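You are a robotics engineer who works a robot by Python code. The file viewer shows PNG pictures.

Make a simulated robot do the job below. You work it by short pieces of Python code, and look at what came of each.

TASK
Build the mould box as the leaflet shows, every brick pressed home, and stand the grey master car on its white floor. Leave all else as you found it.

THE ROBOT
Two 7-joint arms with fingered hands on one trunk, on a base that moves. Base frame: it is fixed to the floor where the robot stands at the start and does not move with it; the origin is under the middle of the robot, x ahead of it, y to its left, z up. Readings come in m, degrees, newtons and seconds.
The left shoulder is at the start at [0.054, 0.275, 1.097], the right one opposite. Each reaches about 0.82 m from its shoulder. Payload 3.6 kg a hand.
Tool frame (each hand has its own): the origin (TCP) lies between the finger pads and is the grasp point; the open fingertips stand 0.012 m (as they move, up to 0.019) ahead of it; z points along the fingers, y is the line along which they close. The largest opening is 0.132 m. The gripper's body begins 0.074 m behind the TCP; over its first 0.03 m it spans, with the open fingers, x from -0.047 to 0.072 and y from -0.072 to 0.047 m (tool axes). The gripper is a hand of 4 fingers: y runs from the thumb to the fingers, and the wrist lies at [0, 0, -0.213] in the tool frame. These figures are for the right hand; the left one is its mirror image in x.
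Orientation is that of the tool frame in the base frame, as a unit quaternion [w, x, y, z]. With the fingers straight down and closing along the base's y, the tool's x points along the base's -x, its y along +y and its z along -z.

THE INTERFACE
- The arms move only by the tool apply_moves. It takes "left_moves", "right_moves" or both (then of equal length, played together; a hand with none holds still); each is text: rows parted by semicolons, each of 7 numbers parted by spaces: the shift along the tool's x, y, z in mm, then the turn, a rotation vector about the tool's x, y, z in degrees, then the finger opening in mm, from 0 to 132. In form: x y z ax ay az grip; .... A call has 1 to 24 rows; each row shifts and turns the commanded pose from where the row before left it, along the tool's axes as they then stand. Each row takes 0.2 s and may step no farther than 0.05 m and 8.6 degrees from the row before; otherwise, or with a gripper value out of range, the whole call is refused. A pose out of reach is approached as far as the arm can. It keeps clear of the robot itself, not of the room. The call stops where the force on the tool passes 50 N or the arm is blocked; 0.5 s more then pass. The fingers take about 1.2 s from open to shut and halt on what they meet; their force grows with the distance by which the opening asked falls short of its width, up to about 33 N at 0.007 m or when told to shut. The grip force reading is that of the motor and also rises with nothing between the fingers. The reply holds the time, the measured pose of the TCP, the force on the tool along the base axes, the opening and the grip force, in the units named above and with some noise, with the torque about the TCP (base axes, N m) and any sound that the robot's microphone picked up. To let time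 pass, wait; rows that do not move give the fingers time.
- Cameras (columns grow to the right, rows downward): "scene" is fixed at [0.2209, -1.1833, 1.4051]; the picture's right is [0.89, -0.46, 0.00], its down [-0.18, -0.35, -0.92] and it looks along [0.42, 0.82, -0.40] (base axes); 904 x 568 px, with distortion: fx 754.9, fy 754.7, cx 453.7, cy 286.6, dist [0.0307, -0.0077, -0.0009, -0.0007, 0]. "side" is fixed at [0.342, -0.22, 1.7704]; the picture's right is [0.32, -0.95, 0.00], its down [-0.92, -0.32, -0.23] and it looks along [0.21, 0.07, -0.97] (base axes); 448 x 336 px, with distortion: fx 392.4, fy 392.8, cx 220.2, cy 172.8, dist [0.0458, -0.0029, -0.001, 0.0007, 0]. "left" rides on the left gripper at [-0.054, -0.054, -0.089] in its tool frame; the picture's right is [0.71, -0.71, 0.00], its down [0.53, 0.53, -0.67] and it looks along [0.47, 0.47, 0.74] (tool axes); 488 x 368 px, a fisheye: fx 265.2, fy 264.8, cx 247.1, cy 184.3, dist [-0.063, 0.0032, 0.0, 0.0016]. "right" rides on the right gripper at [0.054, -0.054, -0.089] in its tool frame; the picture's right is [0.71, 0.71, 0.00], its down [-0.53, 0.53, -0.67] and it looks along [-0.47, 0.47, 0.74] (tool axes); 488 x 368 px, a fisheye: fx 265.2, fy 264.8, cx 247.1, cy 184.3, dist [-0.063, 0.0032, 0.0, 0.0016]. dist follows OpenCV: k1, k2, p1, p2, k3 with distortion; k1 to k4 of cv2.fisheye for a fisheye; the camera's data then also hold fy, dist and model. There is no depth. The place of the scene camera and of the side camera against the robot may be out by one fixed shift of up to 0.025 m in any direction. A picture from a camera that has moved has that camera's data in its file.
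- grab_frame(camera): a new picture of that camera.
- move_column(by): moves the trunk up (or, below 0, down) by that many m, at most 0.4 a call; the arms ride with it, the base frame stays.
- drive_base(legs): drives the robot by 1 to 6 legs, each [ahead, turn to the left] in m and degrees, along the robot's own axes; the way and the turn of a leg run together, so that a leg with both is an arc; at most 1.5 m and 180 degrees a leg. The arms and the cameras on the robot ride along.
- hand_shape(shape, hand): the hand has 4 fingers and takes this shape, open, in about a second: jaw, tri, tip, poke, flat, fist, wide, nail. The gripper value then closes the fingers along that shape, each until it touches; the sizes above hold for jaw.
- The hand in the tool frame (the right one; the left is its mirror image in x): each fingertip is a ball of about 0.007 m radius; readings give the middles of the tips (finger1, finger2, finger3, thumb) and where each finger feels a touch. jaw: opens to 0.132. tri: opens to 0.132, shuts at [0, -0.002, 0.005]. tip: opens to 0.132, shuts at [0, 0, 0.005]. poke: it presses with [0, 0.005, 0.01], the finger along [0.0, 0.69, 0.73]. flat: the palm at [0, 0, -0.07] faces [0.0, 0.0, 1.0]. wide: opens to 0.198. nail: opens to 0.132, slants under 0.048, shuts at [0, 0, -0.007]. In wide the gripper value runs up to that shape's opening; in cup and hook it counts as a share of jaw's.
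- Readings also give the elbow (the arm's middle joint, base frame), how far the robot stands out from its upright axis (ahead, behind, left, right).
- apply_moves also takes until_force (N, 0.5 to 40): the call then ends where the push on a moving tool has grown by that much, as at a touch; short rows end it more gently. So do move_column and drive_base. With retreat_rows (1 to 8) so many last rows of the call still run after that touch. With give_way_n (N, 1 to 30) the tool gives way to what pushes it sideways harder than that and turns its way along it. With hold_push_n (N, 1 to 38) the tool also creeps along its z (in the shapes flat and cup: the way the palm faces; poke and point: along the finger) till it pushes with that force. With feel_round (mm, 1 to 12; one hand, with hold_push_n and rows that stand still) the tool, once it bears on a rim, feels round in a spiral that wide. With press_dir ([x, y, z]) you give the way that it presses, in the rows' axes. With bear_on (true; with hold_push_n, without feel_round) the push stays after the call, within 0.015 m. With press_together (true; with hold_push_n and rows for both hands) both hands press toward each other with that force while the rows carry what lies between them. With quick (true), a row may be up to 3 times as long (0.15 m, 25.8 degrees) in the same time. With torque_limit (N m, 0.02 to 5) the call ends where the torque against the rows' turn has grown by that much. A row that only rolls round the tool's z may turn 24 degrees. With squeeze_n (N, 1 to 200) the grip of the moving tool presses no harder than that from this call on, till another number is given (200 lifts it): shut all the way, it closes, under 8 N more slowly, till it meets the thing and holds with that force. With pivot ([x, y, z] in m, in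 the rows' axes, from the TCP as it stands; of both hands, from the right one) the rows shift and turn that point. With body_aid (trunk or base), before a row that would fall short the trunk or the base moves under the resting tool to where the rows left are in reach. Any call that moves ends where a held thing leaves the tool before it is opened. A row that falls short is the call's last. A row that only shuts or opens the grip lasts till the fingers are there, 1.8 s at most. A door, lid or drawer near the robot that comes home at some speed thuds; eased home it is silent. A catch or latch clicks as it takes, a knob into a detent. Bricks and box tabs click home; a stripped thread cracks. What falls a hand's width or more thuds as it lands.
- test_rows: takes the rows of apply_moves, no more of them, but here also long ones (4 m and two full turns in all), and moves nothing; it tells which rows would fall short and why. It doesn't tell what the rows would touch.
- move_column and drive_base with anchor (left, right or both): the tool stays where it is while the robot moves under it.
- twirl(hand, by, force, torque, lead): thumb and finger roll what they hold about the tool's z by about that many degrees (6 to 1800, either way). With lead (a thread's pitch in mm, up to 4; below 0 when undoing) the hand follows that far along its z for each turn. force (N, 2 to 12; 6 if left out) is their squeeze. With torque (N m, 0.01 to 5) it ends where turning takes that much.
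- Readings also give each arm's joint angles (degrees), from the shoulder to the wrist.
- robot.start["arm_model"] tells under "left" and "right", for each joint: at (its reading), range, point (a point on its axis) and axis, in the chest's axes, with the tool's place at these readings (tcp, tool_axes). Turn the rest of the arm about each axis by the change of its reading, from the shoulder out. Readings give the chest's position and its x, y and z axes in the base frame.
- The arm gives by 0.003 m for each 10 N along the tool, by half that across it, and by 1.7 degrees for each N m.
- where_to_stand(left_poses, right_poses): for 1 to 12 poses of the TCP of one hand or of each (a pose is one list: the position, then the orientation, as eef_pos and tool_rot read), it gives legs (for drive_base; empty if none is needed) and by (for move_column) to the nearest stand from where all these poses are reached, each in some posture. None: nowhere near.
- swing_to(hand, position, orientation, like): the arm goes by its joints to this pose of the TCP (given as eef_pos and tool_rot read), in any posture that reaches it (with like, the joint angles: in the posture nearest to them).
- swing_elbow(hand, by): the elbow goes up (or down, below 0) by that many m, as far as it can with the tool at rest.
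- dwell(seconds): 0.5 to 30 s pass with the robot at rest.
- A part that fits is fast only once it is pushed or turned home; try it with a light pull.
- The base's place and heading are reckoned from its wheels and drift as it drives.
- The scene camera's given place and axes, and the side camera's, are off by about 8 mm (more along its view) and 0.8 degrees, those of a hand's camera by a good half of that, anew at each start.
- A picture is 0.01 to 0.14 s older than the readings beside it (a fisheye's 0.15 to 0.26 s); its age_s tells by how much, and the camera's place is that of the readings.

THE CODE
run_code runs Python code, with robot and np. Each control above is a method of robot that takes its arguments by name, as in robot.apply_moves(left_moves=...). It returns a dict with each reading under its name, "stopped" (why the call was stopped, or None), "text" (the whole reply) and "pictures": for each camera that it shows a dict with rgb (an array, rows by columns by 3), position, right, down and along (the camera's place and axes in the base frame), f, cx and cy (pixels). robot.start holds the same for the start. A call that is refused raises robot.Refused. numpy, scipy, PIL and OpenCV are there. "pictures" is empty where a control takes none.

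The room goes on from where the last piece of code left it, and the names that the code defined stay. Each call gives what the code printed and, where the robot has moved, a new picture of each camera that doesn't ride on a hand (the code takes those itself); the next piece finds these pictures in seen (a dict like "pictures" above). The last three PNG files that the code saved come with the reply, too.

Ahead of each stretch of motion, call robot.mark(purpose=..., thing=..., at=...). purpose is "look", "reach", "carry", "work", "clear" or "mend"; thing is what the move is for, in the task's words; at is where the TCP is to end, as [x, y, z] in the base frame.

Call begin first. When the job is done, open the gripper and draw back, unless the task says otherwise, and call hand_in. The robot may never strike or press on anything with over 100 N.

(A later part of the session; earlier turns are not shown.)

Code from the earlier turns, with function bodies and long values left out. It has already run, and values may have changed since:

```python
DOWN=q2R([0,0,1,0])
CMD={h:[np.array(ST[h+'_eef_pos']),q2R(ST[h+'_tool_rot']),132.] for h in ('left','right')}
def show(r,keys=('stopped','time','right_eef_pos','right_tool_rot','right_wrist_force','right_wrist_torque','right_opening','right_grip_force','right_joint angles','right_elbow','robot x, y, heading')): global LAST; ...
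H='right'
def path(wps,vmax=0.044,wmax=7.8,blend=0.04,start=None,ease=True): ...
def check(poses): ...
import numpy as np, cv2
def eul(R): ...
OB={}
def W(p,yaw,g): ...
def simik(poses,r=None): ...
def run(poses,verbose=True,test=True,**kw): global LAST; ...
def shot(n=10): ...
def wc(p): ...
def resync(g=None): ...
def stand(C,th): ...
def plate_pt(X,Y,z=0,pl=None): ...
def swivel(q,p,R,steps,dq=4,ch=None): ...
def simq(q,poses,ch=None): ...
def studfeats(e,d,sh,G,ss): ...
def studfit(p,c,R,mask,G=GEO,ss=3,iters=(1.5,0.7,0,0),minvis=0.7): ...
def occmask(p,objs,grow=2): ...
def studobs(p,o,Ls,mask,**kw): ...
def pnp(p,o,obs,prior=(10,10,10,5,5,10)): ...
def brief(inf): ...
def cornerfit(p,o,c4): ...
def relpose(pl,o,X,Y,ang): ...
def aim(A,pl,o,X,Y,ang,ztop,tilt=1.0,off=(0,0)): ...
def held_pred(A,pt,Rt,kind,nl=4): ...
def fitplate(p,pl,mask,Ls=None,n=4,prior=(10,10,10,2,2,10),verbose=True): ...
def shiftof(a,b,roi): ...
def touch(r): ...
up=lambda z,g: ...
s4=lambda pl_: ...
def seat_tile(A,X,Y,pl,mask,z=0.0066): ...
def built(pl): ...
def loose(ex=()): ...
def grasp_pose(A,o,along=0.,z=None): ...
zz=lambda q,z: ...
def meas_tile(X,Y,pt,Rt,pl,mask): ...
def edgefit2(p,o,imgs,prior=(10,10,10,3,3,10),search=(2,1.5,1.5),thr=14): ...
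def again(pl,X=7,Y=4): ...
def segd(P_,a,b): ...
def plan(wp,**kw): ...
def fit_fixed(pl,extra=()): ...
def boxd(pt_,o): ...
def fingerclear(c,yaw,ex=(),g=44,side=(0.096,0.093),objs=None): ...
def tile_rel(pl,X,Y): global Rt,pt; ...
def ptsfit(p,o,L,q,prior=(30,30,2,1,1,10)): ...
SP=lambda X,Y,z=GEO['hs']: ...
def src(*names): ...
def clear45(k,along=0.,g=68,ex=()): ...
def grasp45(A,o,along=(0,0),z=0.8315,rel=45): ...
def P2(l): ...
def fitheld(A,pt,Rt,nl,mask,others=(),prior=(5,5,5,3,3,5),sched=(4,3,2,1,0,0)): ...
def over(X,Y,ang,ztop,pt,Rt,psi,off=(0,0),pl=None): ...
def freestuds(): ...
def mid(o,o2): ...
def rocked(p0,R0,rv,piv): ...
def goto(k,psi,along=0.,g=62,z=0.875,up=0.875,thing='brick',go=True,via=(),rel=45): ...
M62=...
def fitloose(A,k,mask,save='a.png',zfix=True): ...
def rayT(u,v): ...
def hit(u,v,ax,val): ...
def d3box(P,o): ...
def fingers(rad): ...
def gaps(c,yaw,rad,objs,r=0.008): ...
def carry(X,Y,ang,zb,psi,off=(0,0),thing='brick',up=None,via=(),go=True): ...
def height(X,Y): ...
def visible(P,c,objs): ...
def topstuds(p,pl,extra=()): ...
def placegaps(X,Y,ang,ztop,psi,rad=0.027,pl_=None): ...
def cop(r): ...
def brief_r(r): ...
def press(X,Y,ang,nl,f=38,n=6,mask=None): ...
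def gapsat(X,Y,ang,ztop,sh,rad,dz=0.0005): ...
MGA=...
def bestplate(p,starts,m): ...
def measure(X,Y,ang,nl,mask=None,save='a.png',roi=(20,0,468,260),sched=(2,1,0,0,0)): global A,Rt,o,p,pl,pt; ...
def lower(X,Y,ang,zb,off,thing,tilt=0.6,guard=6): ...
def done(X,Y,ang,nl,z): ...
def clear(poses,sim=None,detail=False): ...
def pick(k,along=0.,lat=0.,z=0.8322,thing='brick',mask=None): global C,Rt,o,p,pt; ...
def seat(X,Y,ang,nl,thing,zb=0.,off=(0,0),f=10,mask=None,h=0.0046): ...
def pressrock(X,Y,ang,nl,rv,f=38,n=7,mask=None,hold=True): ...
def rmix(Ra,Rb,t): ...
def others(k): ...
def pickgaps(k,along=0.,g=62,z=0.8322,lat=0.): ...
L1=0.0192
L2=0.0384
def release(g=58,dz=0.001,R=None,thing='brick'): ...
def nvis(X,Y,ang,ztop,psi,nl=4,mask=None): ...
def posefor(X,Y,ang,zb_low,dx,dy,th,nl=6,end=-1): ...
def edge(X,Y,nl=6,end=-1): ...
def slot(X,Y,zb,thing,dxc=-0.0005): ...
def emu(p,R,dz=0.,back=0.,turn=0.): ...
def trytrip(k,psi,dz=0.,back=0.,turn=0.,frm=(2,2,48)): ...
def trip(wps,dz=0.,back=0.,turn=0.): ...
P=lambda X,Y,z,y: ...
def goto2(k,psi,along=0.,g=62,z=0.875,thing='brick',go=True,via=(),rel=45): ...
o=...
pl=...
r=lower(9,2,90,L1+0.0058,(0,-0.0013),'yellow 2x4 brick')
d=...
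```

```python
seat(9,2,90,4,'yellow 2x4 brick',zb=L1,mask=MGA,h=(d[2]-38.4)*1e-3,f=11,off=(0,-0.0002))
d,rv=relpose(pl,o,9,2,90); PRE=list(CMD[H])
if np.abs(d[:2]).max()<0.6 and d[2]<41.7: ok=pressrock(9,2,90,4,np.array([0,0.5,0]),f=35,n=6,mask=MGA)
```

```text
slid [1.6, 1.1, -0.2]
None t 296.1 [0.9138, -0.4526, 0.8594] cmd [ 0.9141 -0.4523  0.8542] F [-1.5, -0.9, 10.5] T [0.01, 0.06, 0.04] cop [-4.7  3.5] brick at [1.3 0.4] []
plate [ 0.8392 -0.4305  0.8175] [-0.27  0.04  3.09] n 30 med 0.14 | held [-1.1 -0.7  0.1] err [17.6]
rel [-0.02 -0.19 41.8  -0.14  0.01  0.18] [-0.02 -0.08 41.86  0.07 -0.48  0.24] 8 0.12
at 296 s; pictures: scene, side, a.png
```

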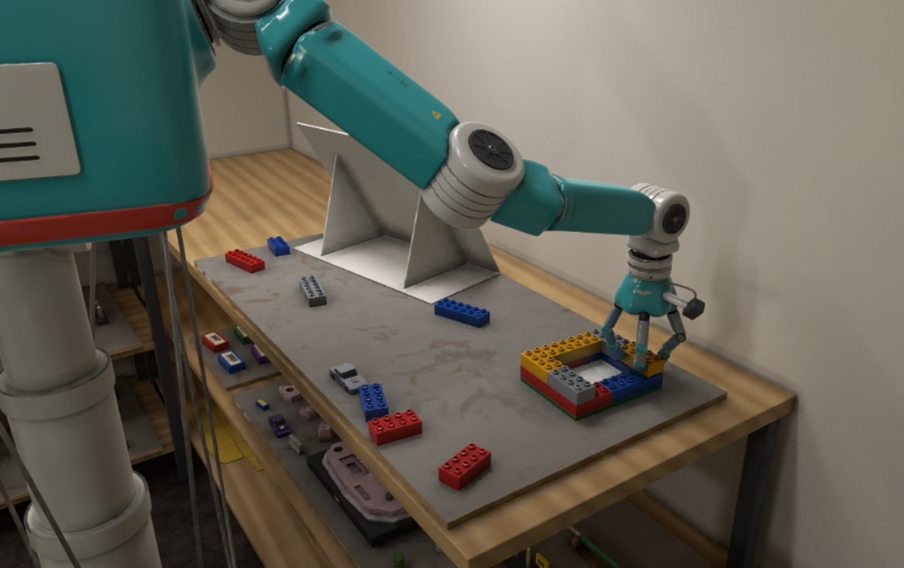

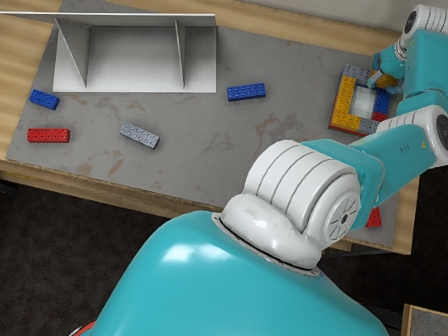

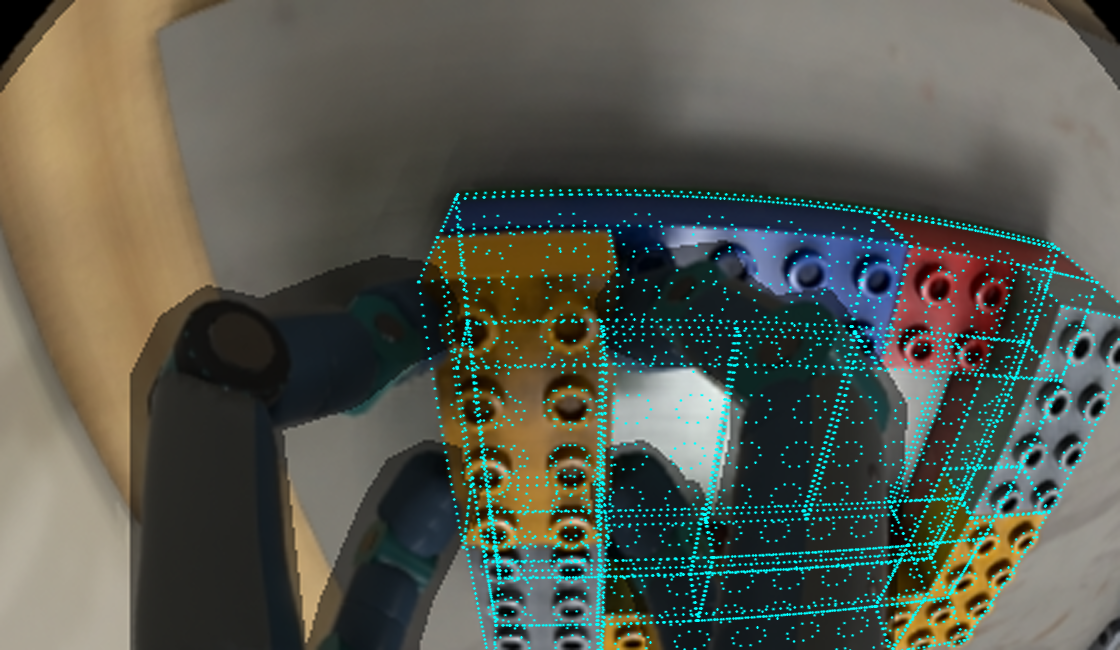

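```python
ok=pressrock(9,2,90,4,np.array([0,0.5,0]),f=35,n=6,mask=MGA)
d,rv=relpose(pl,o,9,2,90)
if ok and abs(d[2]-38.3)<1.0:
    done(9,2,90,4,L2); r=release(thing='yellow 2x4 brick',R=rmix(CMD[H][1],PRE[1],0.5))
    via=[W([0.66,-0.12,0.898],42,62)]
    ps=goto('g6',38,0.,up=0.90,go=False,via=via); c=check(ps+[(zz(ps[-1][0],0.8317),ps[-1][1],62)]); print(c)
    if c=='every row is in reach':
        ps=goto('g6',38,0.,up=0.90,via=via,thing='grey 2x6 brick')
        A=shot(); o=OB['g6']=fitloose(A,'g6',M62,'b.png'); print(A['tcp'],A['cmd'][0])
```

```text
None t 297.5 [0.9145, -0.452, 0.856] cmd [ 0.9139 -0.4524  0.8384] F [-7.8, 0.8, 34.6] T [-0.03, 0.16, 0.12] cop [-0.5 -1.1] brick at [1.3 0.3] ['heard: click']
[[0.0262, 0.0002, 0.0048], [-0.0005, 0.0273, 0.0035], [-0.0286, 0.0009, 0.0036], [0.0, -0.0259, 0.0038]] ['right_touch: [[0.024, -0.0042, 0.0094], [-0.0031, 0.0252, 0.0079], [-0.0263, 0.0025, 0.008], [0.0025, -0.0271, 0.008]]']
plate [ 0.8398 -0.4307  0.8167] [-0.26  0.08  3.14] n 31 med 0.12 | held [-1.1 -0.7 -0.2] err [17.1]
rel [ 0.04 -0.18 38.27  0.02  0.3   0.12] [ 0.02 -0.21 38.49  0.03  0.22  0.22] 8 0.11
released None [0.9142, -0.4523, 0.8562] [0.1, -1.1, -0.5] 0.0581 [[0.0363, 0.0006, 0.0053], [0.0005, 0.036, 0.0056], [-0.0361, -0.0004, 0.0045], [0.0008, -0.0358, 0.0059]] [] []
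18 rows; every row is in reach ; stand [(0.086, 'f3', 13), (0.089, 'fore', 11), (0.093, 'hand', 11)] ; joints [ -40.   16.   -1.   56. -161.   79.   49.] [   7.   41.   55.  119. -125.  108.  138.] end [   7.   18.   -1.   96. -161.  102.  138.]
every row is in reach
18 rows; every row is in reach ; stand [(0.086, 'f3', 13), (0.089, 'fore', 11), (0.093, 'hand', 11)] ; joints [ -40.   16.   -1.   56. -161.   79.   49.] [   7.   41.   55.  119. -125.  108.  138.] end [   7.   18.   -1.   96. -161.  102.  138.]
{'stopped': None, 'time': 303.2, 'right_eef_pos': [0.582, 0.071, 0.8764], 'right_tool_rot': [-0.001, -0.334, 0.942, -0.002], 'right_wrist_force': [0.0, -0.6, 0.4], 'right_wrist_torque': [0.02, -0.01, -0.03], 'right_opening': 0.0609, 'right_grip_force': 0.0, 'right_joint angles': [8.9, 30.6, -13.4, 96.8, -147.9, 97.5, 150.5], 'right_elbow': [0.6161, -0.2154, 1.0765], 'robot x, y, heading': [0.1718, -0.251, 81.8]}
["right joints allow a turn about the tool's z of: [30.0, -360.0]", 'stops so far: 1']
[[0.037, 0.0, 0.0048], [0.0008, 0.0373, 0.0054], [-0.0369, 0.0002, 0.0045], [0.0004, -0.0371, 0.0048]]
g6 [0.5803 0.0678 0.8286] [  0.    0.  -96.5] shift [ 1.3  0.  -0.3] last [ 0.   -0.01  0.02  0.    0.    0.01] [17.3]
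[0.582  0.071  0.8764] [0.5822 0.0717 0.875 ]
at 303 s; pictures: scene, side, a.png, b.png
```

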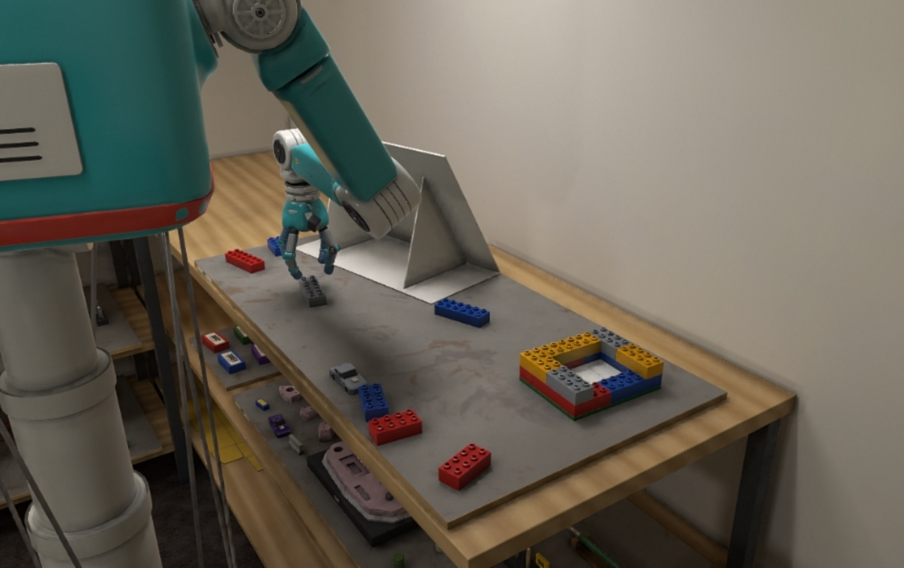

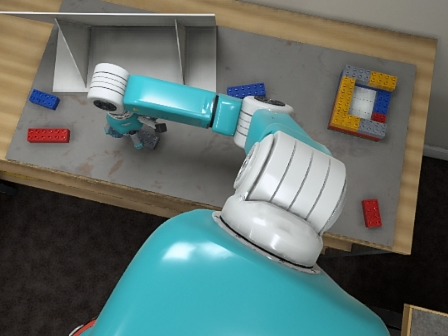

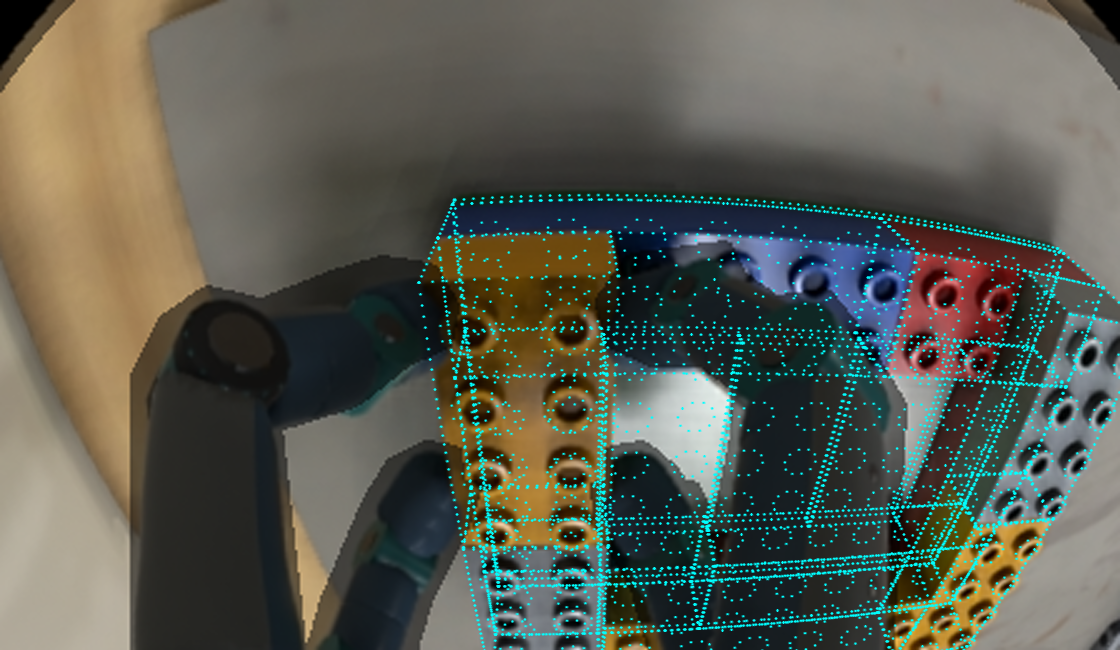

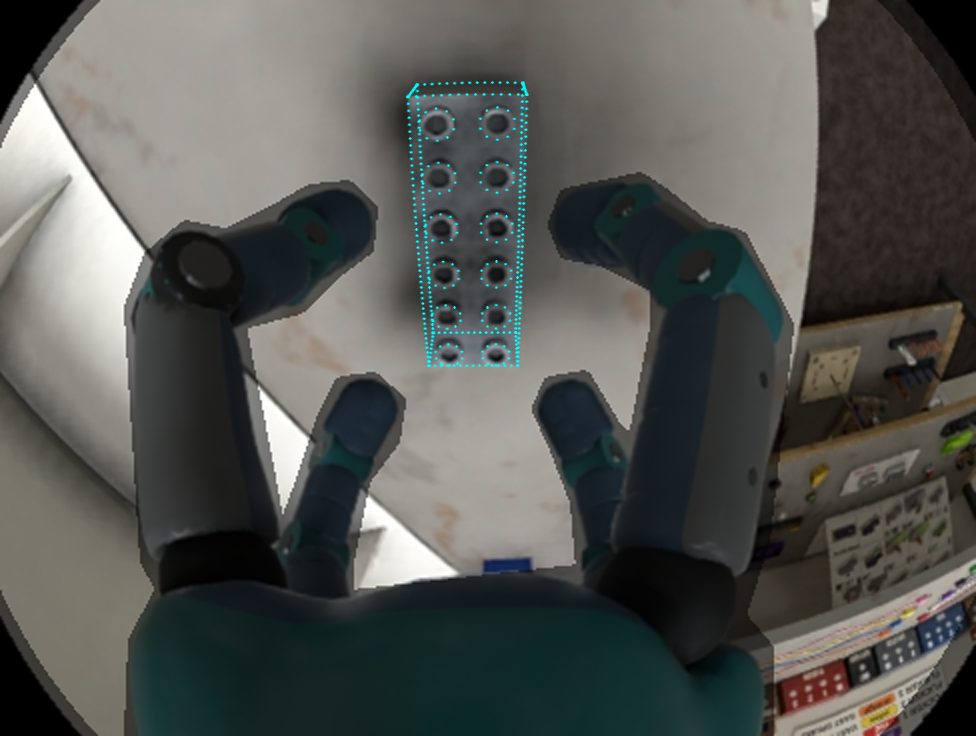

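```python
if pick('g6',0.,z=0.8315,thing='grey 2x6 brick',mask=MGA):
    pl=OB['plate']; via=[W([0.66,-0.14,0.898],32,0)]
    ps=carry(5,1,0,L2+0.009,-42,thing='grey 2x6 brick',up=0.898,via=via,go=False)
    if check(ps)=='every row is in reach' and max(s[0][6] for s in simik(ps))<165:
        ps=carry(5,1,0,L2+0.009,-42,thing='grey 2x6 brick',up=0.898,via=via)
        measure(5,1,0,6,mask=MGA,save='b.png',roi=(0,0,488,300))
```

```text
None [0.5833, 0.0715, 0.8306] [0.6, 0.5, -0.2] []
0.043 33.2 [0.4, 0.5, -0.2] [[0.0279, 0.0002, 0.0057], [0.0001, 0.0276, 0.0041], [-0.0269, -0.0004, 0.0035], [0.0001, -0.0273, 0.0043]] ['right_touch: [[0.0262, -0.0028, 0.0054], [-0.0023, 0.0264, 0.0092], [-0.0254, 0.0034, 0.009], [0.002, -0.0243, 0.005]]']
held [ 0.  -0.4  1.5] [ 0.01  0.01 -0.03 -0.01  0.06 -0.01] [16.2]
19 rows; every row is in reach ; stand [(0.089, 'f3', 5), (0.097, 'fore', 7), (0.101, 'hand', 7)] ; joints [ -53.   30.  -15.   76. -149.   74.  146.] [   9.   41.   48.  121. -117.  100.  152.] end [ -51.   34.   48.   76. -117.   74.  147.] yaw -40.6
19 rows; every row is in reach ; stand [(0.089, 'f3', 5), (0.097, 'fore', 7), (0.101, 'hand', 7)] ; joints [ -53.   30.  -15.   76. -149.   74.  146.] [   9.   41.   48.  121. -117.  100.  152.] end [ -51.   34.   48.   76. -117.   74.  147.] yaw -40.6
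{'stopped': None, 'time': 309.7, 'right_eef_pos': [0.8519, -0.47, 0.8864], 'right_tool_rot': [0.0, 0.346, 0.938, -0.001], 'right_wrist_force': [0.5, 0.0, 0.2], 'right_wrist_torque': [0.05, 0.01, 0.04], 'right_opening': 0.0433, 'right_grip_force': 32.9, 'right_joint angles': [-48.9, 32.2, 50.7, 76.5, -120.3, 76.7, 145.4], 'right_elbow': [0.5745, -0.5194, 1.1822], 'robot x, y, heading': [0.1718, -0.251, 81.8]}
["right joints allow a turn about the tool's z of: [50.0, -320.0]", 'stops so far: 1']
[[0.0279, 0.0002, 0.0057], [0.0002, 0.0287, 0.0052], [-0.0269, -0.0004, 0.0035], [0.0001, -0.0246, 0.004]] ['right_touch: [[0.026, -0.0038, 0.0064], [-0.0028, 0.0255, 0.0098], [-0.0249, 0.0045, 0.0108], [0.0016, -0.023, 0.0039]]']
plate [ 0.8385 -0.4314  0.8167] [0.66 0.76 2.96] n 24 med 0.17 | held [-0.6  0.5 -0.2] err [23.9]
rel [ 1.05  1.57 69.39 -1.53 -0.13  0.29] [ 0.89  1.56 69.89 -2.21 -0.06  0.18] 12 0.14
at 310 s; pictures: scene, side, a.png, b.png
```

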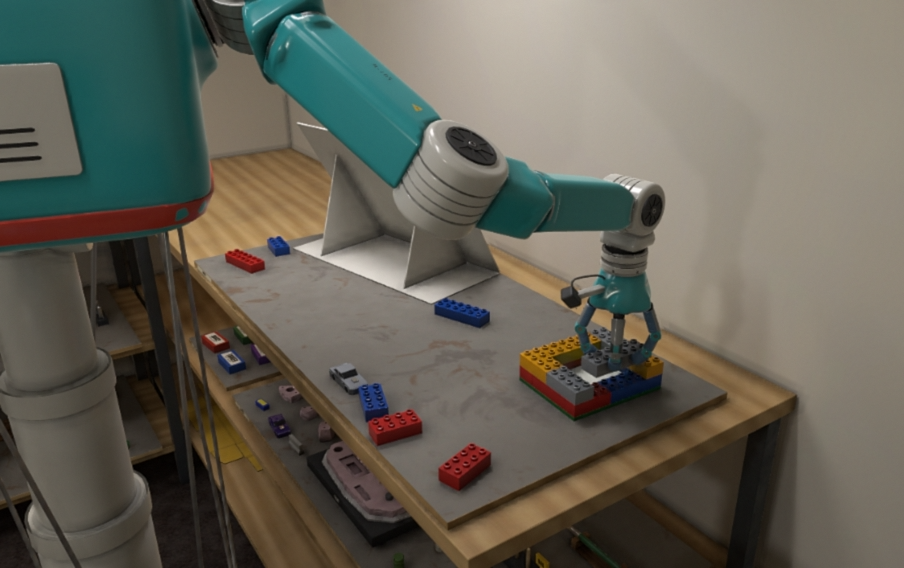

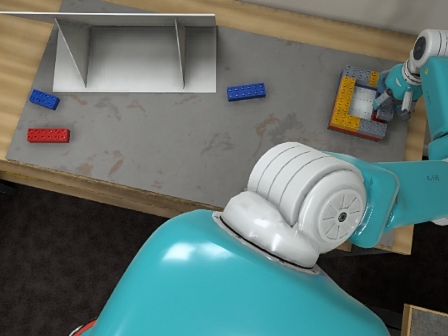

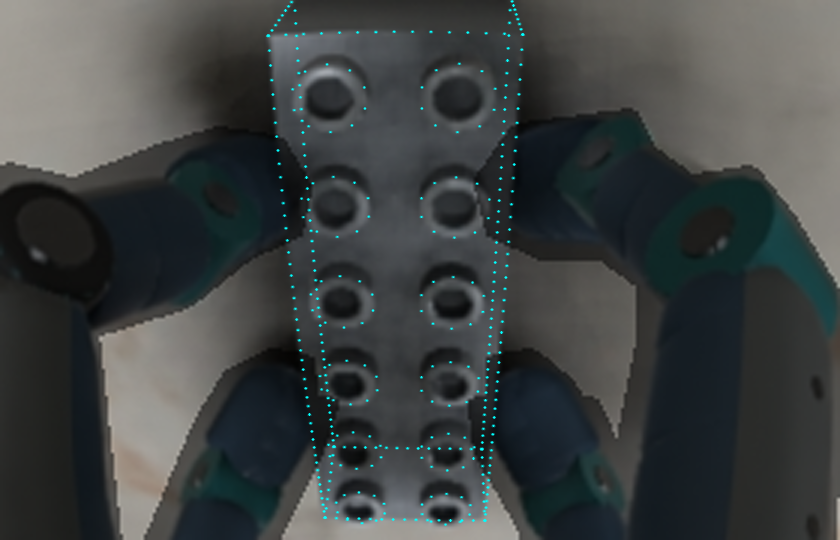

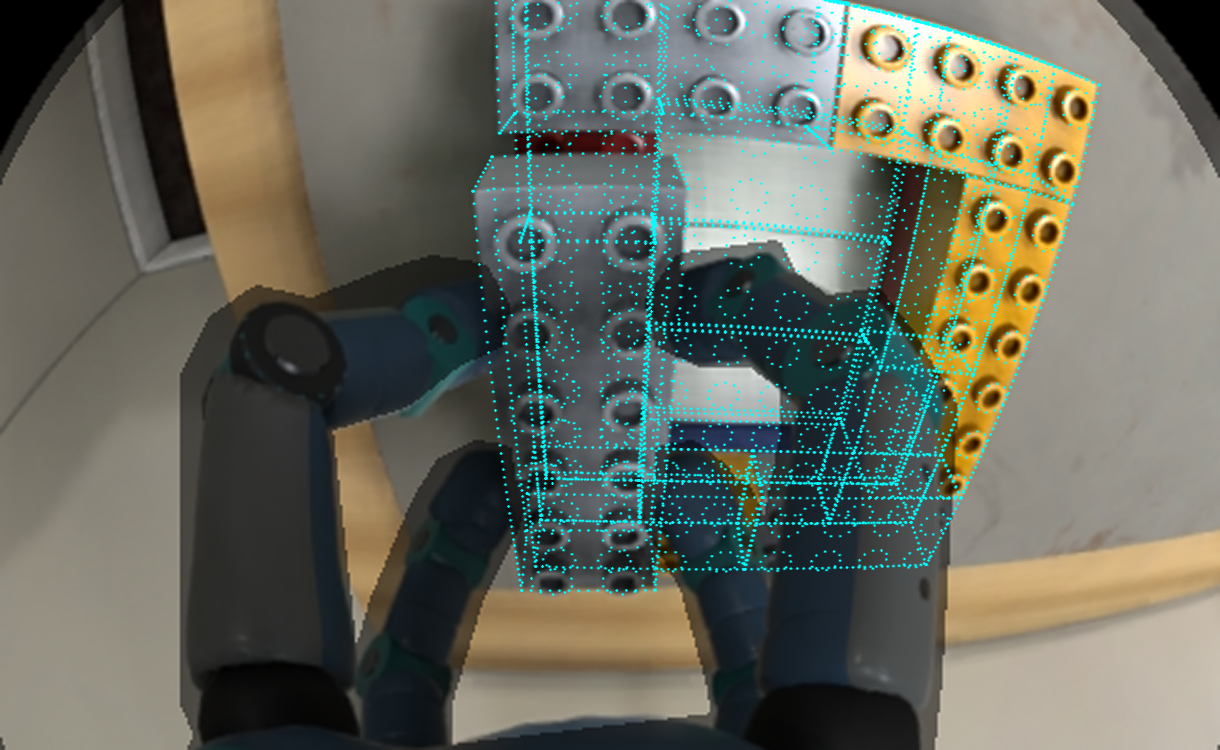

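```python
q,R=posefor(5,1,0,L2+0.0025,0.0013,0.0,3.5); print(q,eul(R*DOWN.inv()))
robot.mark(purpose='carry',thing='grey 2x6 brick',at=list(map(float,q)))
p0,R0,_=CMD[H]
r=run([(zz(q,p0[2]-0.001),rmix(R0,R,0.6),0),(q,R,0),(q,R,0)],until_force=4,verbose=False); brief_r(r)
measure(5,1,0,6,mask=MGA,roi=(0,0,488,300)); print(edge(5,1))
```

```text
[ 0.852  -0.4725  0.8782] [  3.7231  -1.1268 -40.8439]
None t 310.8 [0.8517, -0.4728, 0.8781] cmd [ 0.852  -0.4725  0.8782] F [0.6, -0.9, -0.8] T [0.03, 0.0, -0.02] cop [-10.4  45.5] brick at [0.8 0. ] []
plate [ 0.8375 -0.4308  0.8155] [0.77 0.42 3.07] n 24 med 0.15 | held [-0.7  0.7 -0.1] err [23.5]
rel [ 1.42 -0.17 61.9  -0.3  -3.48 -0.23] [ 1.42 -0.18 62.14 -0.28 -3.55 -0.37] 12 0.14
[array([ 2.69, -0.03, 39.93]), array([ 2.51, -0.52, 45.78])]
at 311 s; pictures: scene, side, a.png
```

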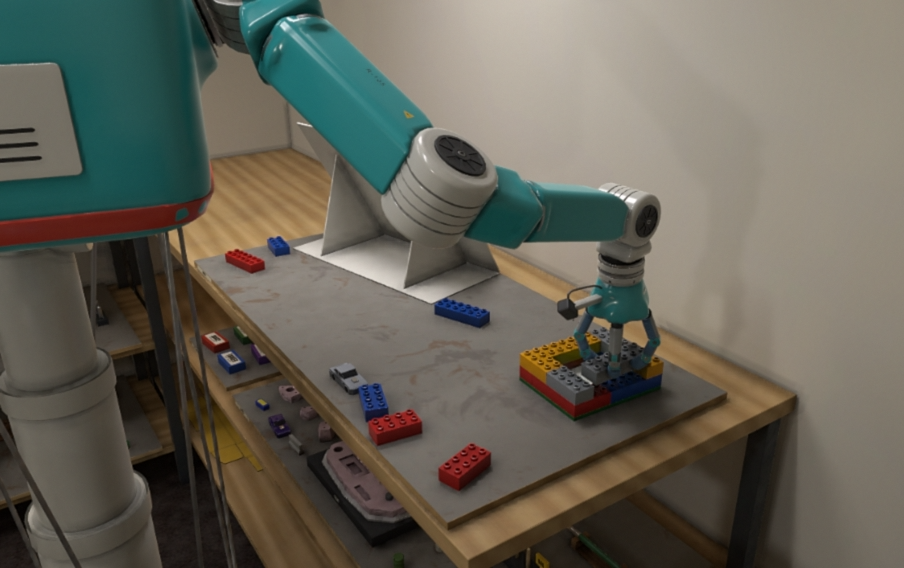

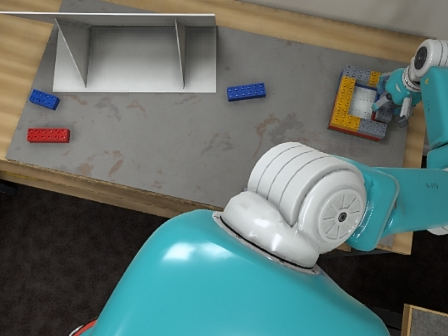

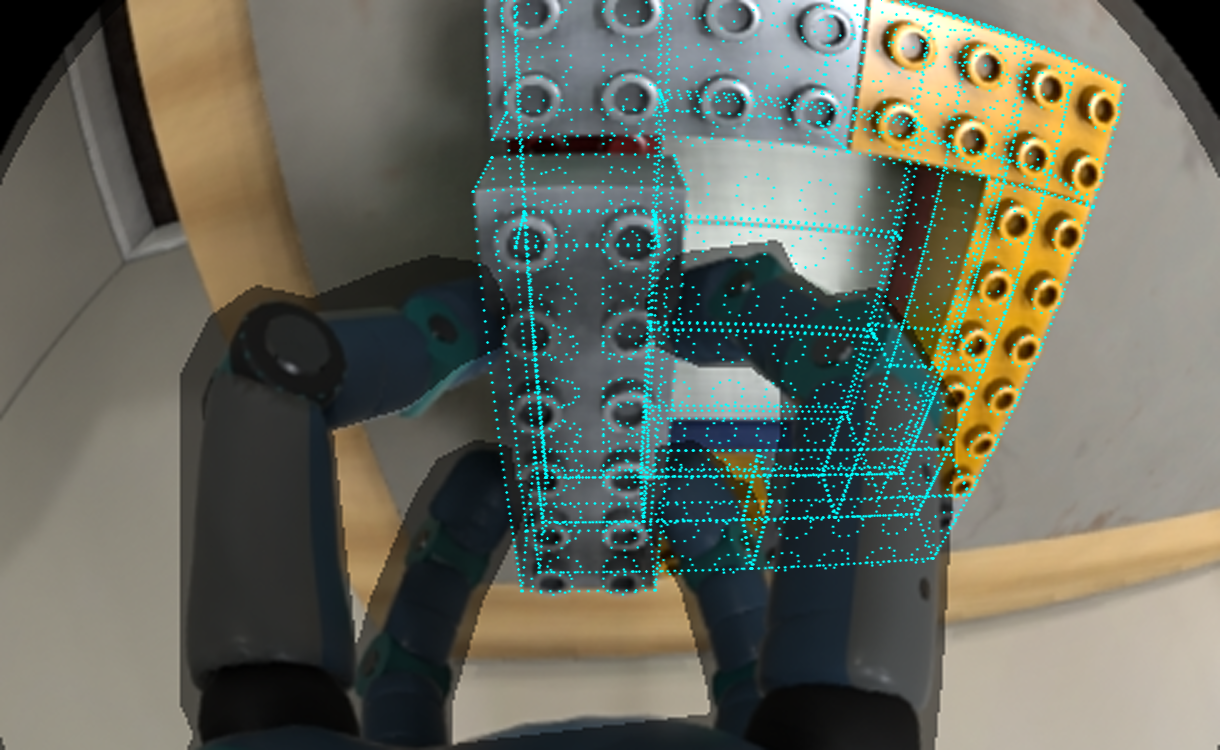

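```python
r=slot(5,1,L1,'grey 2x6 brick',dxc=-0.0006)
measure(5,1,0,6,mask=MGA,roi=(0,0,488,300)); print(edge(5,1))
```

```text
None t 312.8 [0.8489, -0.4722, 0.8611] cmd [ 0.8501 -0.4722  0.8603] F [-0.4, 0.1, 0.4] T [0.0, 0.0, 0.04] cop [ 6.9 -1.7] brick at [0.9 0.1] []
plate [ 0.8386 -0.4321  0.8174] [0.22 0.25 2.9 ] n 29 med 0.14 | held [-0.7  0.6 -0.2] err [24.8]
rel [ 0.4   0.45 43.28 -0.21 -0.14  0.17] [ 0.26  0.53 43.6   0.17 -0.08  0.18] 12 0.13
[array([ 0.37,  0.34, 24.15]), array([ 0.37,  0.63, 24.33])]
at 313 s; pictures: scene, side, a.png
```

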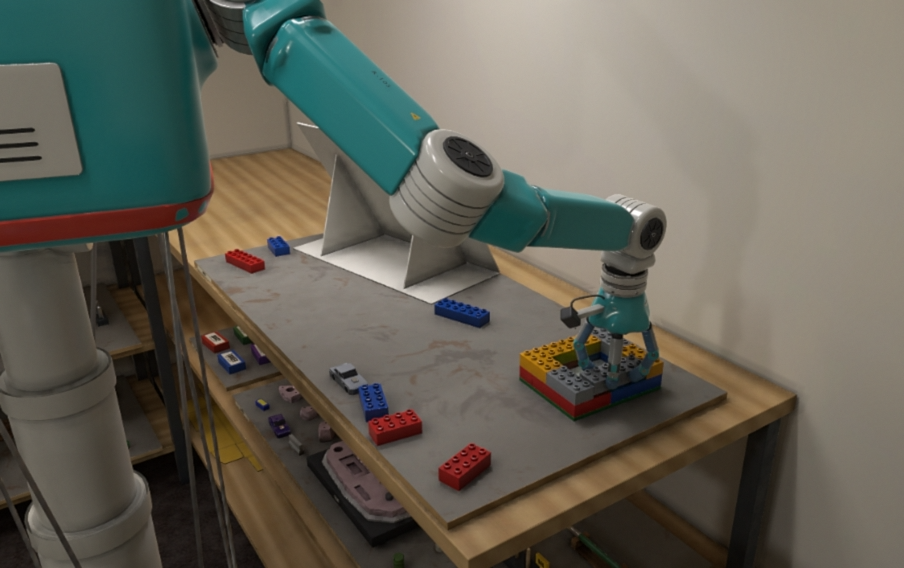

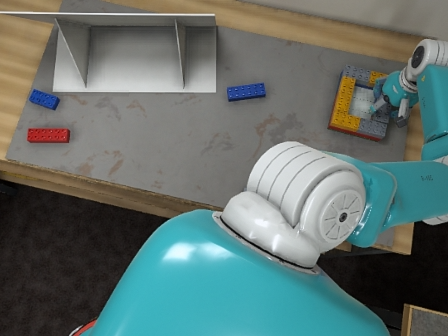

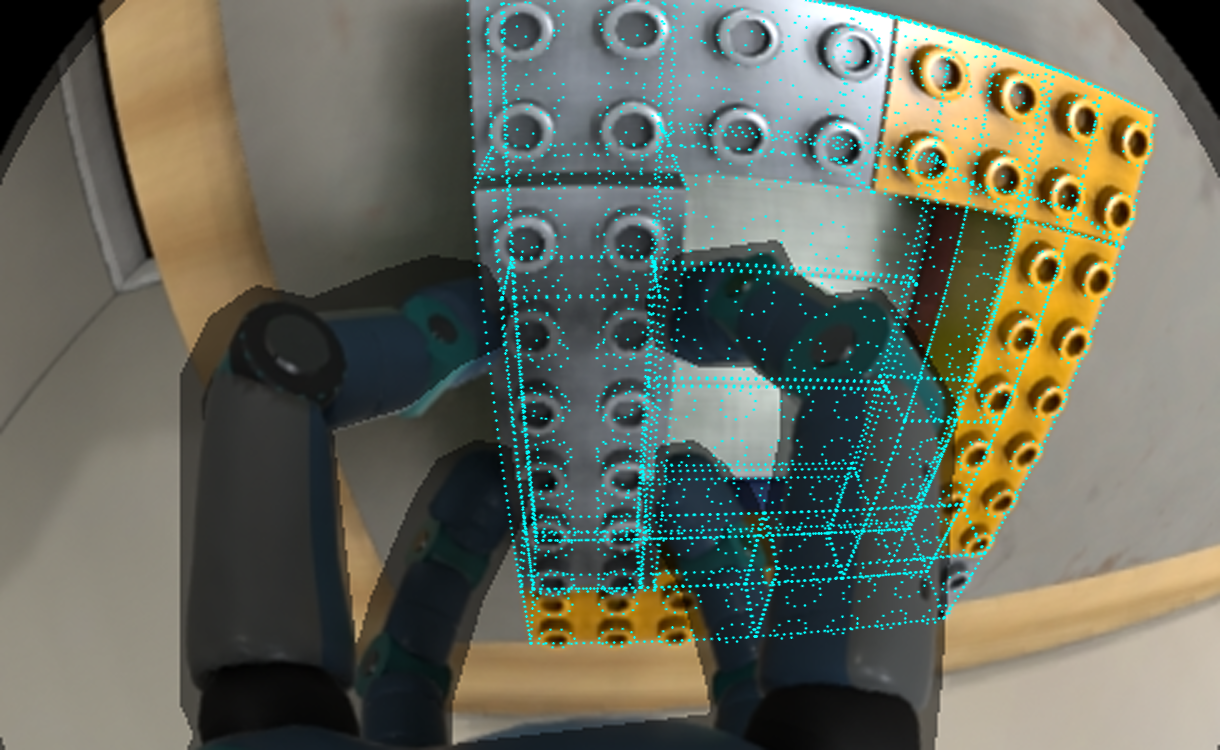

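```python
seat(5,1,0,6,'grey 2x6 brick',zb=L1,mask=MGA,h=0.0045,f=12,off=(0.0003,0.0001))
d,rv=relpose(pl,o,5,1,0); PRE=list(CMD[H]); ok=False
if np.abs(d[:2]).max()<0.7 and d[2]<41.9: ok=pressrock(5,1,0,6,np.array([0.0,0.7,0]),f=38,n=7,mask=MGA)
```

```text
None t 314.8 [0.8492, -0.4732, 0.8596] cmd [ 0.8497 -0.4726  0.8535] F [-2.1, 0.3, 12.0] T [0.01, -0.04, -0.05] cop [7.8 1.4] brick at [ 1. -0.] []
plate [ 0.8375 -0.4329  0.8182] [0.16 0.29 3.16] n 28 med 0.13 | held [-0.8  0.7 -0.2] err [24.5]
rel [ 0.32 -0.34 41.14  0.08 -0.17 -0.21] [-0.11 -0.29 41.78  0.19 -0.01 -0.22] 12 0.12
None t 316.3 [0.8501, -0.4738, 0.8563] cmd [ 0.8497 -0.4716  0.8375] F [-7.1, -1.7, 37.5] T [0.06, -0.25, -0.03] cop [10.   2.6] brick at [1.1 0. ] ['heard: click']
[[0.0274, 0.0004, 0.0044], [0.0001, 0.0272, 0.0047], [-0.0269, -0.0004, 0.0035], [0.0001, -0.0246, 0.004]] ['right_touch: [[0.0258, -0.003, 0.0074], [-0.0036, 0.0258, 0.0099], [-0.0259, 0.0037, 0.0094], [0.0016, -0.0223, 0.0038]]']
plate [ 0.8376 -0.4313  0.8165] [0.19 0.15 3.13] n 30 med 0.12 | held [-0.8  0.8 -0.6] err [23.0]
rel [ 0.67 -0.14 38.13 -0.9   0.23 -0.17] [-0.02 -0.08 39.12 -0.7   0.6  -0.19] 12 0.12
at 316 s; pictures: scene, side, a.png
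```

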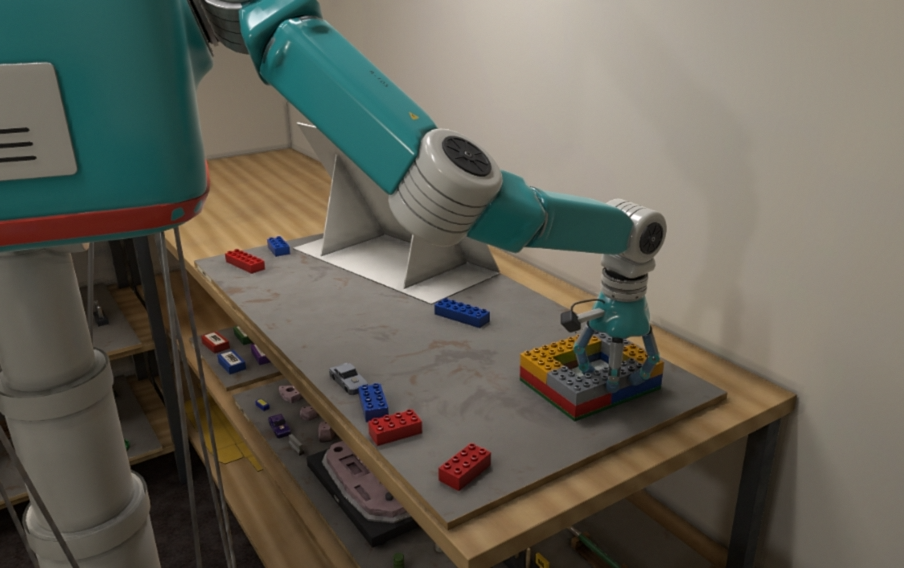

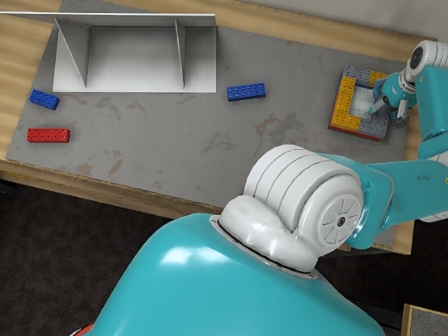

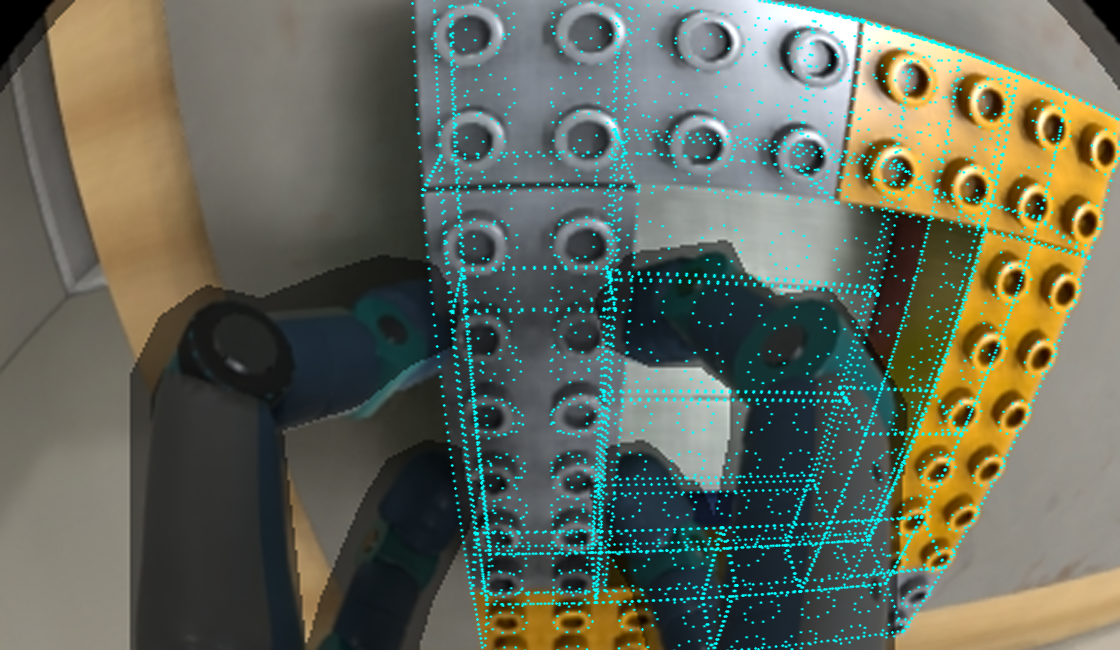

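```python
done(5,1,0,6,L2); r=release(thing='grey 2x6 brick',R=rmix(CMD[H][1],PRE[1],0.5))
OB['b4a']['p']=OB['b4a']['p']+np.array([0.0025,-0.0015,0]); OB['car']['p']=OB['car']['p']+np.array([0.002,0,0])
for al in (-0.003,0,0.003): print(al,pickgaps('r4c',al),pickgaps('r4c',al,lat=0.0015))
robot.mark(purpose='clear',thing='grey 2x6 brick',at=list(map(float,CMD[H][0]+[0,0,0.052])))
r=robot.move_column(by=0.052); show(r); resync(58); print(CMD[H][0],eul(CMD[H][1]*DOWN.inv()))
ok=goto2('r4c',43,0.,go=False)
```

```text
released None [0.8489, -0.4714, 0.8583] [0.2, -1.0, -0.6] 0.0576 [[0.0363, 0.0006, 0.0044], [-0.0001, 0.035, 0.0047], [-0.036, 0.0, 0.0053], [-0.0012, -0.0361, 0.005]] [] []
-0.003 [('th', 'b4a', 3.5), ('f1', 'b4a', 19.4)] [('th', 'b4a', 4.9), ('f1', 'b4a', 20.0)]
0 [('th', 'b4a', 4.2), ('f1', 'b4a', 16.6)] [('th', 'b4a', 5.5), ('f1', 'b4a', 17.2)]
0.003 [('th', 'b4a', 5.2), ('f1', 'b4a', 13.8)] [('th', 'b4a', 6.5), ('f1', 'b4a', 14.5)]
{'stopped': None, 'time': 319.1, 'right_eef_pos': [0.8504, -0.4713, 0.9086], 'right_tool_rot': [-0.012, 0.349, 0.937, 0.015], 'right_wrist_force': [-0.7, -1.0, 0.4], 'right_wrist_torque': [-0.01, 0.01, 0.0], 'right_opening': 0.0576, 'right_grip_force': 0.0, 'right_joint angles': [-55.1, 42.3, 31.7, 69.7, -101.4, 59.5, 146.8], 'right_elbow': [0.61, -0.5251, 1.2759], 'robot x, y, heading': [0.1718, -0.2509, 81.8]}
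['stops so far: 1']
[ 0.8498 -0.4717  0.9091] [  1.2092   1.7989 -40.7643]
13 rows; right hand would fall short: row 11, 12 (row 11: the arm would meet the robot's body; short by 0.005 m and 1.0 degrees; another posture of the arm reaches the last pose; with body_aid the robot looks for a place from which the rows are in reach) ; stand [(0.345, 'fore', 5), (0.351, 'hand', 5), (0.358, 'f2', 4)] ; joints [ -63.  -17.   27.   73. -152.   55.   69.] [ -57.   41.   33.  123. -103.   72.  146.] end [ -62.  -17.   32.  120. -152.   69.   69.] err 0.0002
down: right hand would fall short: row 11, 12 (row 11: the arm would meet the robot's body; short by 0.005 m and 1.0 degrees; another posture of the arm reaches the last pose; with body_aid the robot looks for a place from which the rows are in reach)
at 319 s; pictures: scene, side
```

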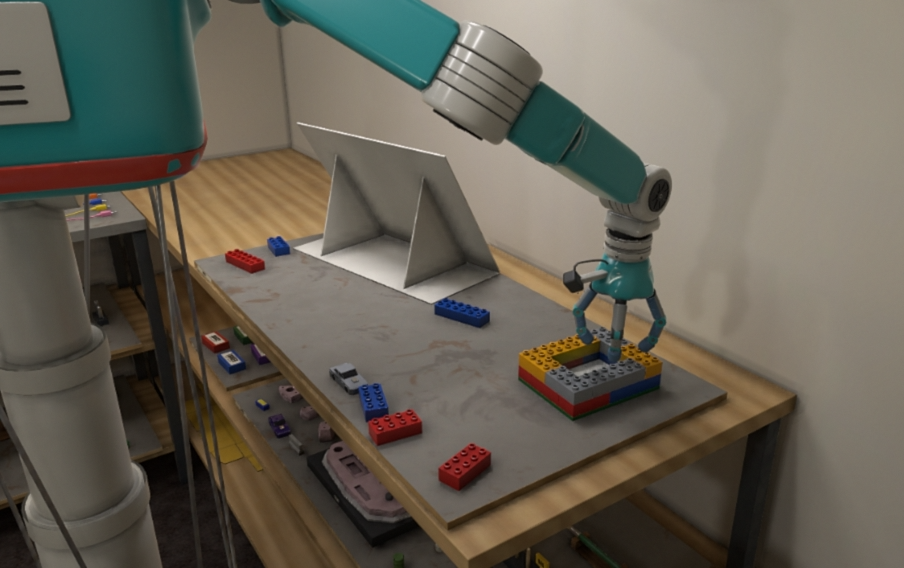

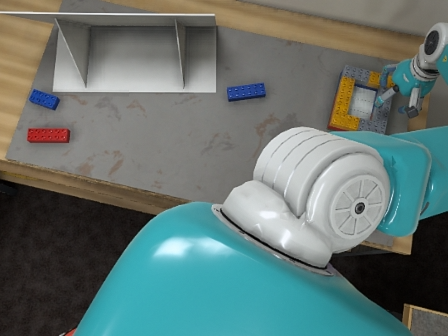

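```python
c=OB['r4c']['p']
def tryp(wps,**kw):
    ps=path(wps,blend=0.02,vmax=0.042,**kw); c_=check(ps); return ps,('ok' if c_=='every row is in reach' else c_[c_.find('row'):][:90]),np.round(simik(ps)[-1][0]).astype(int).tolist()
for psi in (43,133):
  for yv in (-0.42,-0.36):
    wps=[W([0.70,yv,0.90],psi-15,62),W([0.61,yv+0.01,0.868],psi,62),W(zz(c,0.866),psi,62)]
    ps,a,b=tryp(wps); print(psi,yv,len(ps),a,b,'| down+back',tryp(wps+[W(zz(c,0.8317),psi,62),W(zz(c,0.868),psi,62),W([0.62,-0.39,0.875],psi,62),W([0.72,-0.385,0.915],psi,62)])[1:])
```

```text
43 -0.42 14 row 14 (row 14: the arm would meet the robot's body; short by 0.005 m and 0.0 degrees; ano [-63, -14, 28, 118, -152, 66, 72] | down+back ('ok', [-49, 13, 43, 108, -137, 82, 79])
43 -0.36 15 row 15 (row 15: joint 1, 5 at its end (1 is at the shoulder); short by 0.016 m and 0.0 deg [-63, 51, -21, 116, -161, 39, 152] | down+back ('ok', [-63, 87, -23, 107, -142, 13, 163])
133 -0.42 26 row 13 (row 13: the arm would meet the robot's body; short by 0.007 m and 0.0 degrees; ano [-63, -14, 28, 118, -152, 66, -18] | down+back ('ok', [-49, 13, 43, 108, -137, 82, -11])
133 -0.36 26 row 13 (row 13: joint 1, 5 at its end (1 is at the shoulder); short by 0.016 m and 0.0 deg [-63, 51, -21, 116, -161, 39, 62] | down+back ('ok', [-63, 87, -23, 107, -141, 13, 73])
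at 319 s; pictures: scene, side
```

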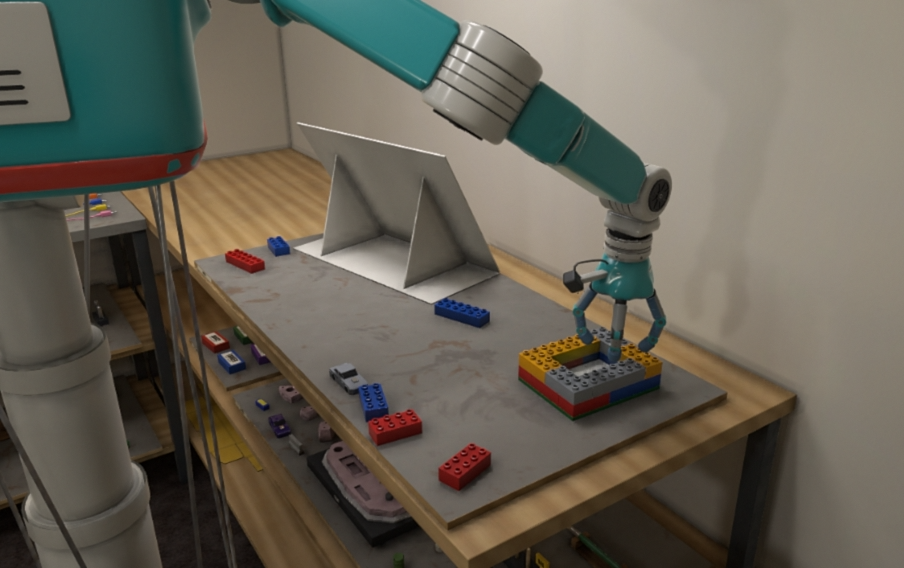

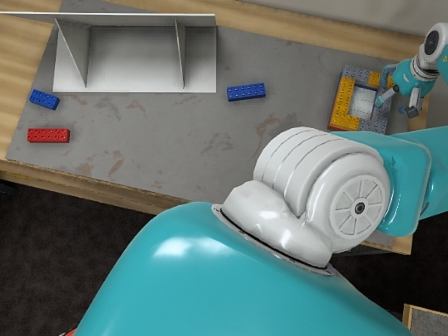

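```python
cc=c+np.array([0.003,0,0])
for zh in (0.858,0.852):
  for yv in (-0.42,-0.44):
    wps=[W([0.70,yv,0.895],20,62),W([0.60,yv*0.5+cc[1]*0.5,zh+0.004],43,62),W(zz(cc,zh),43,62)]
    ps,a,b=tryp(wps); R=ps[-1][1]; q=ps[-1][0]
    tail=[(zz(q,0.84),R,62),(zz(q,0.8317),R,62),(zz(q,0.845),R,0),(q+[0.03,0,0.0],R,0),(q+[0.07,0,0.012],R,0)]
    print(zh,yv,len(ps),a,b,'|',check(ps+tail)[:150])
```

```text
0.858 -0.42 14 ok [-63, -12, 26, 116, -152, 64, 75] | every row is in reach
0.858 -0.44 14 ok [-63, -12, 26, 116, -152, 64, 75] | every row is in reach
0.852 -0.42 14 ok [-63, -10, 25, 115, -152, 63, 76] | every row is in reach
0.852 -0.44 14 ok [-63, -10, 25, 115, -152, 63, 76] | every row is in reach
at 319 s; pictures: scene, side
```

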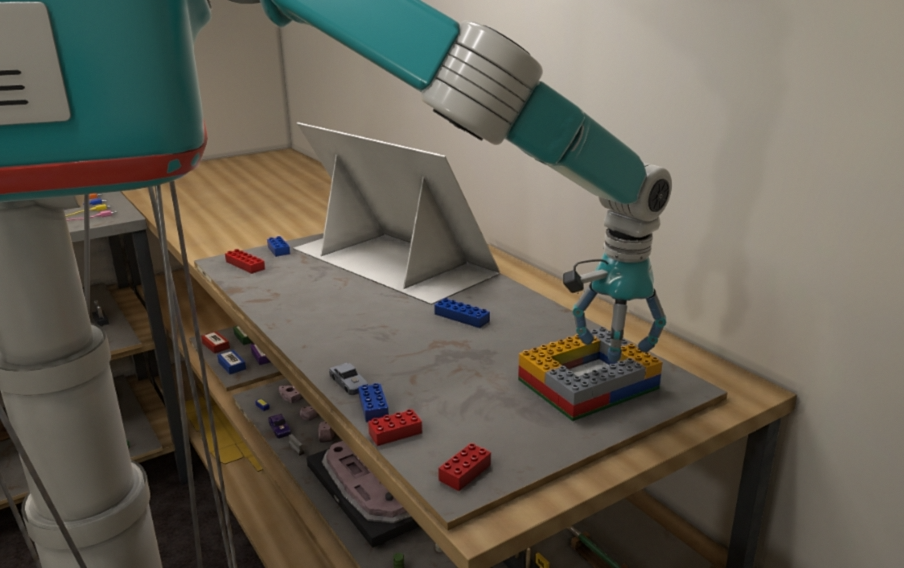

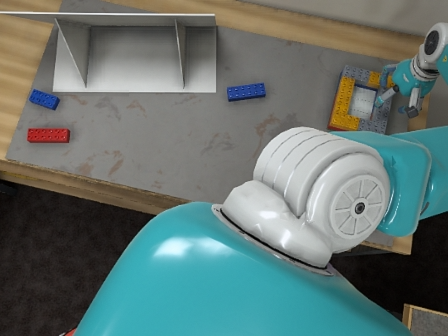

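```python
wps=[W([0.70,-0.43,0.895],20,62),W([0.60,-0.42,0.861],43,62),W(zz(cc,0.856),43,62)]
ps,a,b=tryp(wps); print(a,b)
robot.mark(purpose='reach',thing='red 2x4 brick',at=list(map(float,ps[-1][0])))
r=run(ps+[ps[-1]])
A=shot(); OB['b4a']=fitloose(A,'b4a',M62,'b.png'); o=OB['r4c']=fitloose(A,'r4c',M62); print(A['tcp'],A['cmd'][0],pickgaps('r4c',-0.003))
```

```text
ok [-63, -11, 26, 115, -152, 64, 75]
{'stopped': None, 'time': 322.4, 'right_eef_pos': [0.5531, -0.4053, 0.8567], 'right_tool_rot': [0.0, -0.372, 0.928, -0.002], 'right_wrist_force': [0.2, 0.4, 0.3], 'right_wrist_torque': [0.02, 0.01, -0.01], 'right_opening': 0.0607, 'right_grip_force': 0.0, 'right_joint angles': [-66.8, -3.0, 18.0, 115.9, -151.7, 59.2, 85.1], 'right_elbow': [0.357, -0.5389, 1.2389], 'robot x, y, heading': [0.1718, -0.2509, 81.8]}
["right joints allow a turn about the tool's z of: [0.0, -250.0]", 'stops so far: 1']
b4a [ 0.5371 -0.3389  0.8296] [   0.     0.  -103.2] shift [ 0.1 -0.1  0.4] last [-0.01 -0.06  0.06  0.    0.    0.  ] [13.3]
r4c [ 0.5394 -0.4089  0.8296] [  0.    0.  177.9] shift [-0.8 -0.3  0.3] last [ 0.    0.   -0.01  0.    0.    0.02] [22.4]
[ 0.5531 -0.4053  0.8567] [ 0.5525 -0.4051  0.856 ] [('th', 'b4a', 3.9), ('f1', 'b4a', 18.9)]
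at 322 s; pictures: scene, side, b.png, a.png
```

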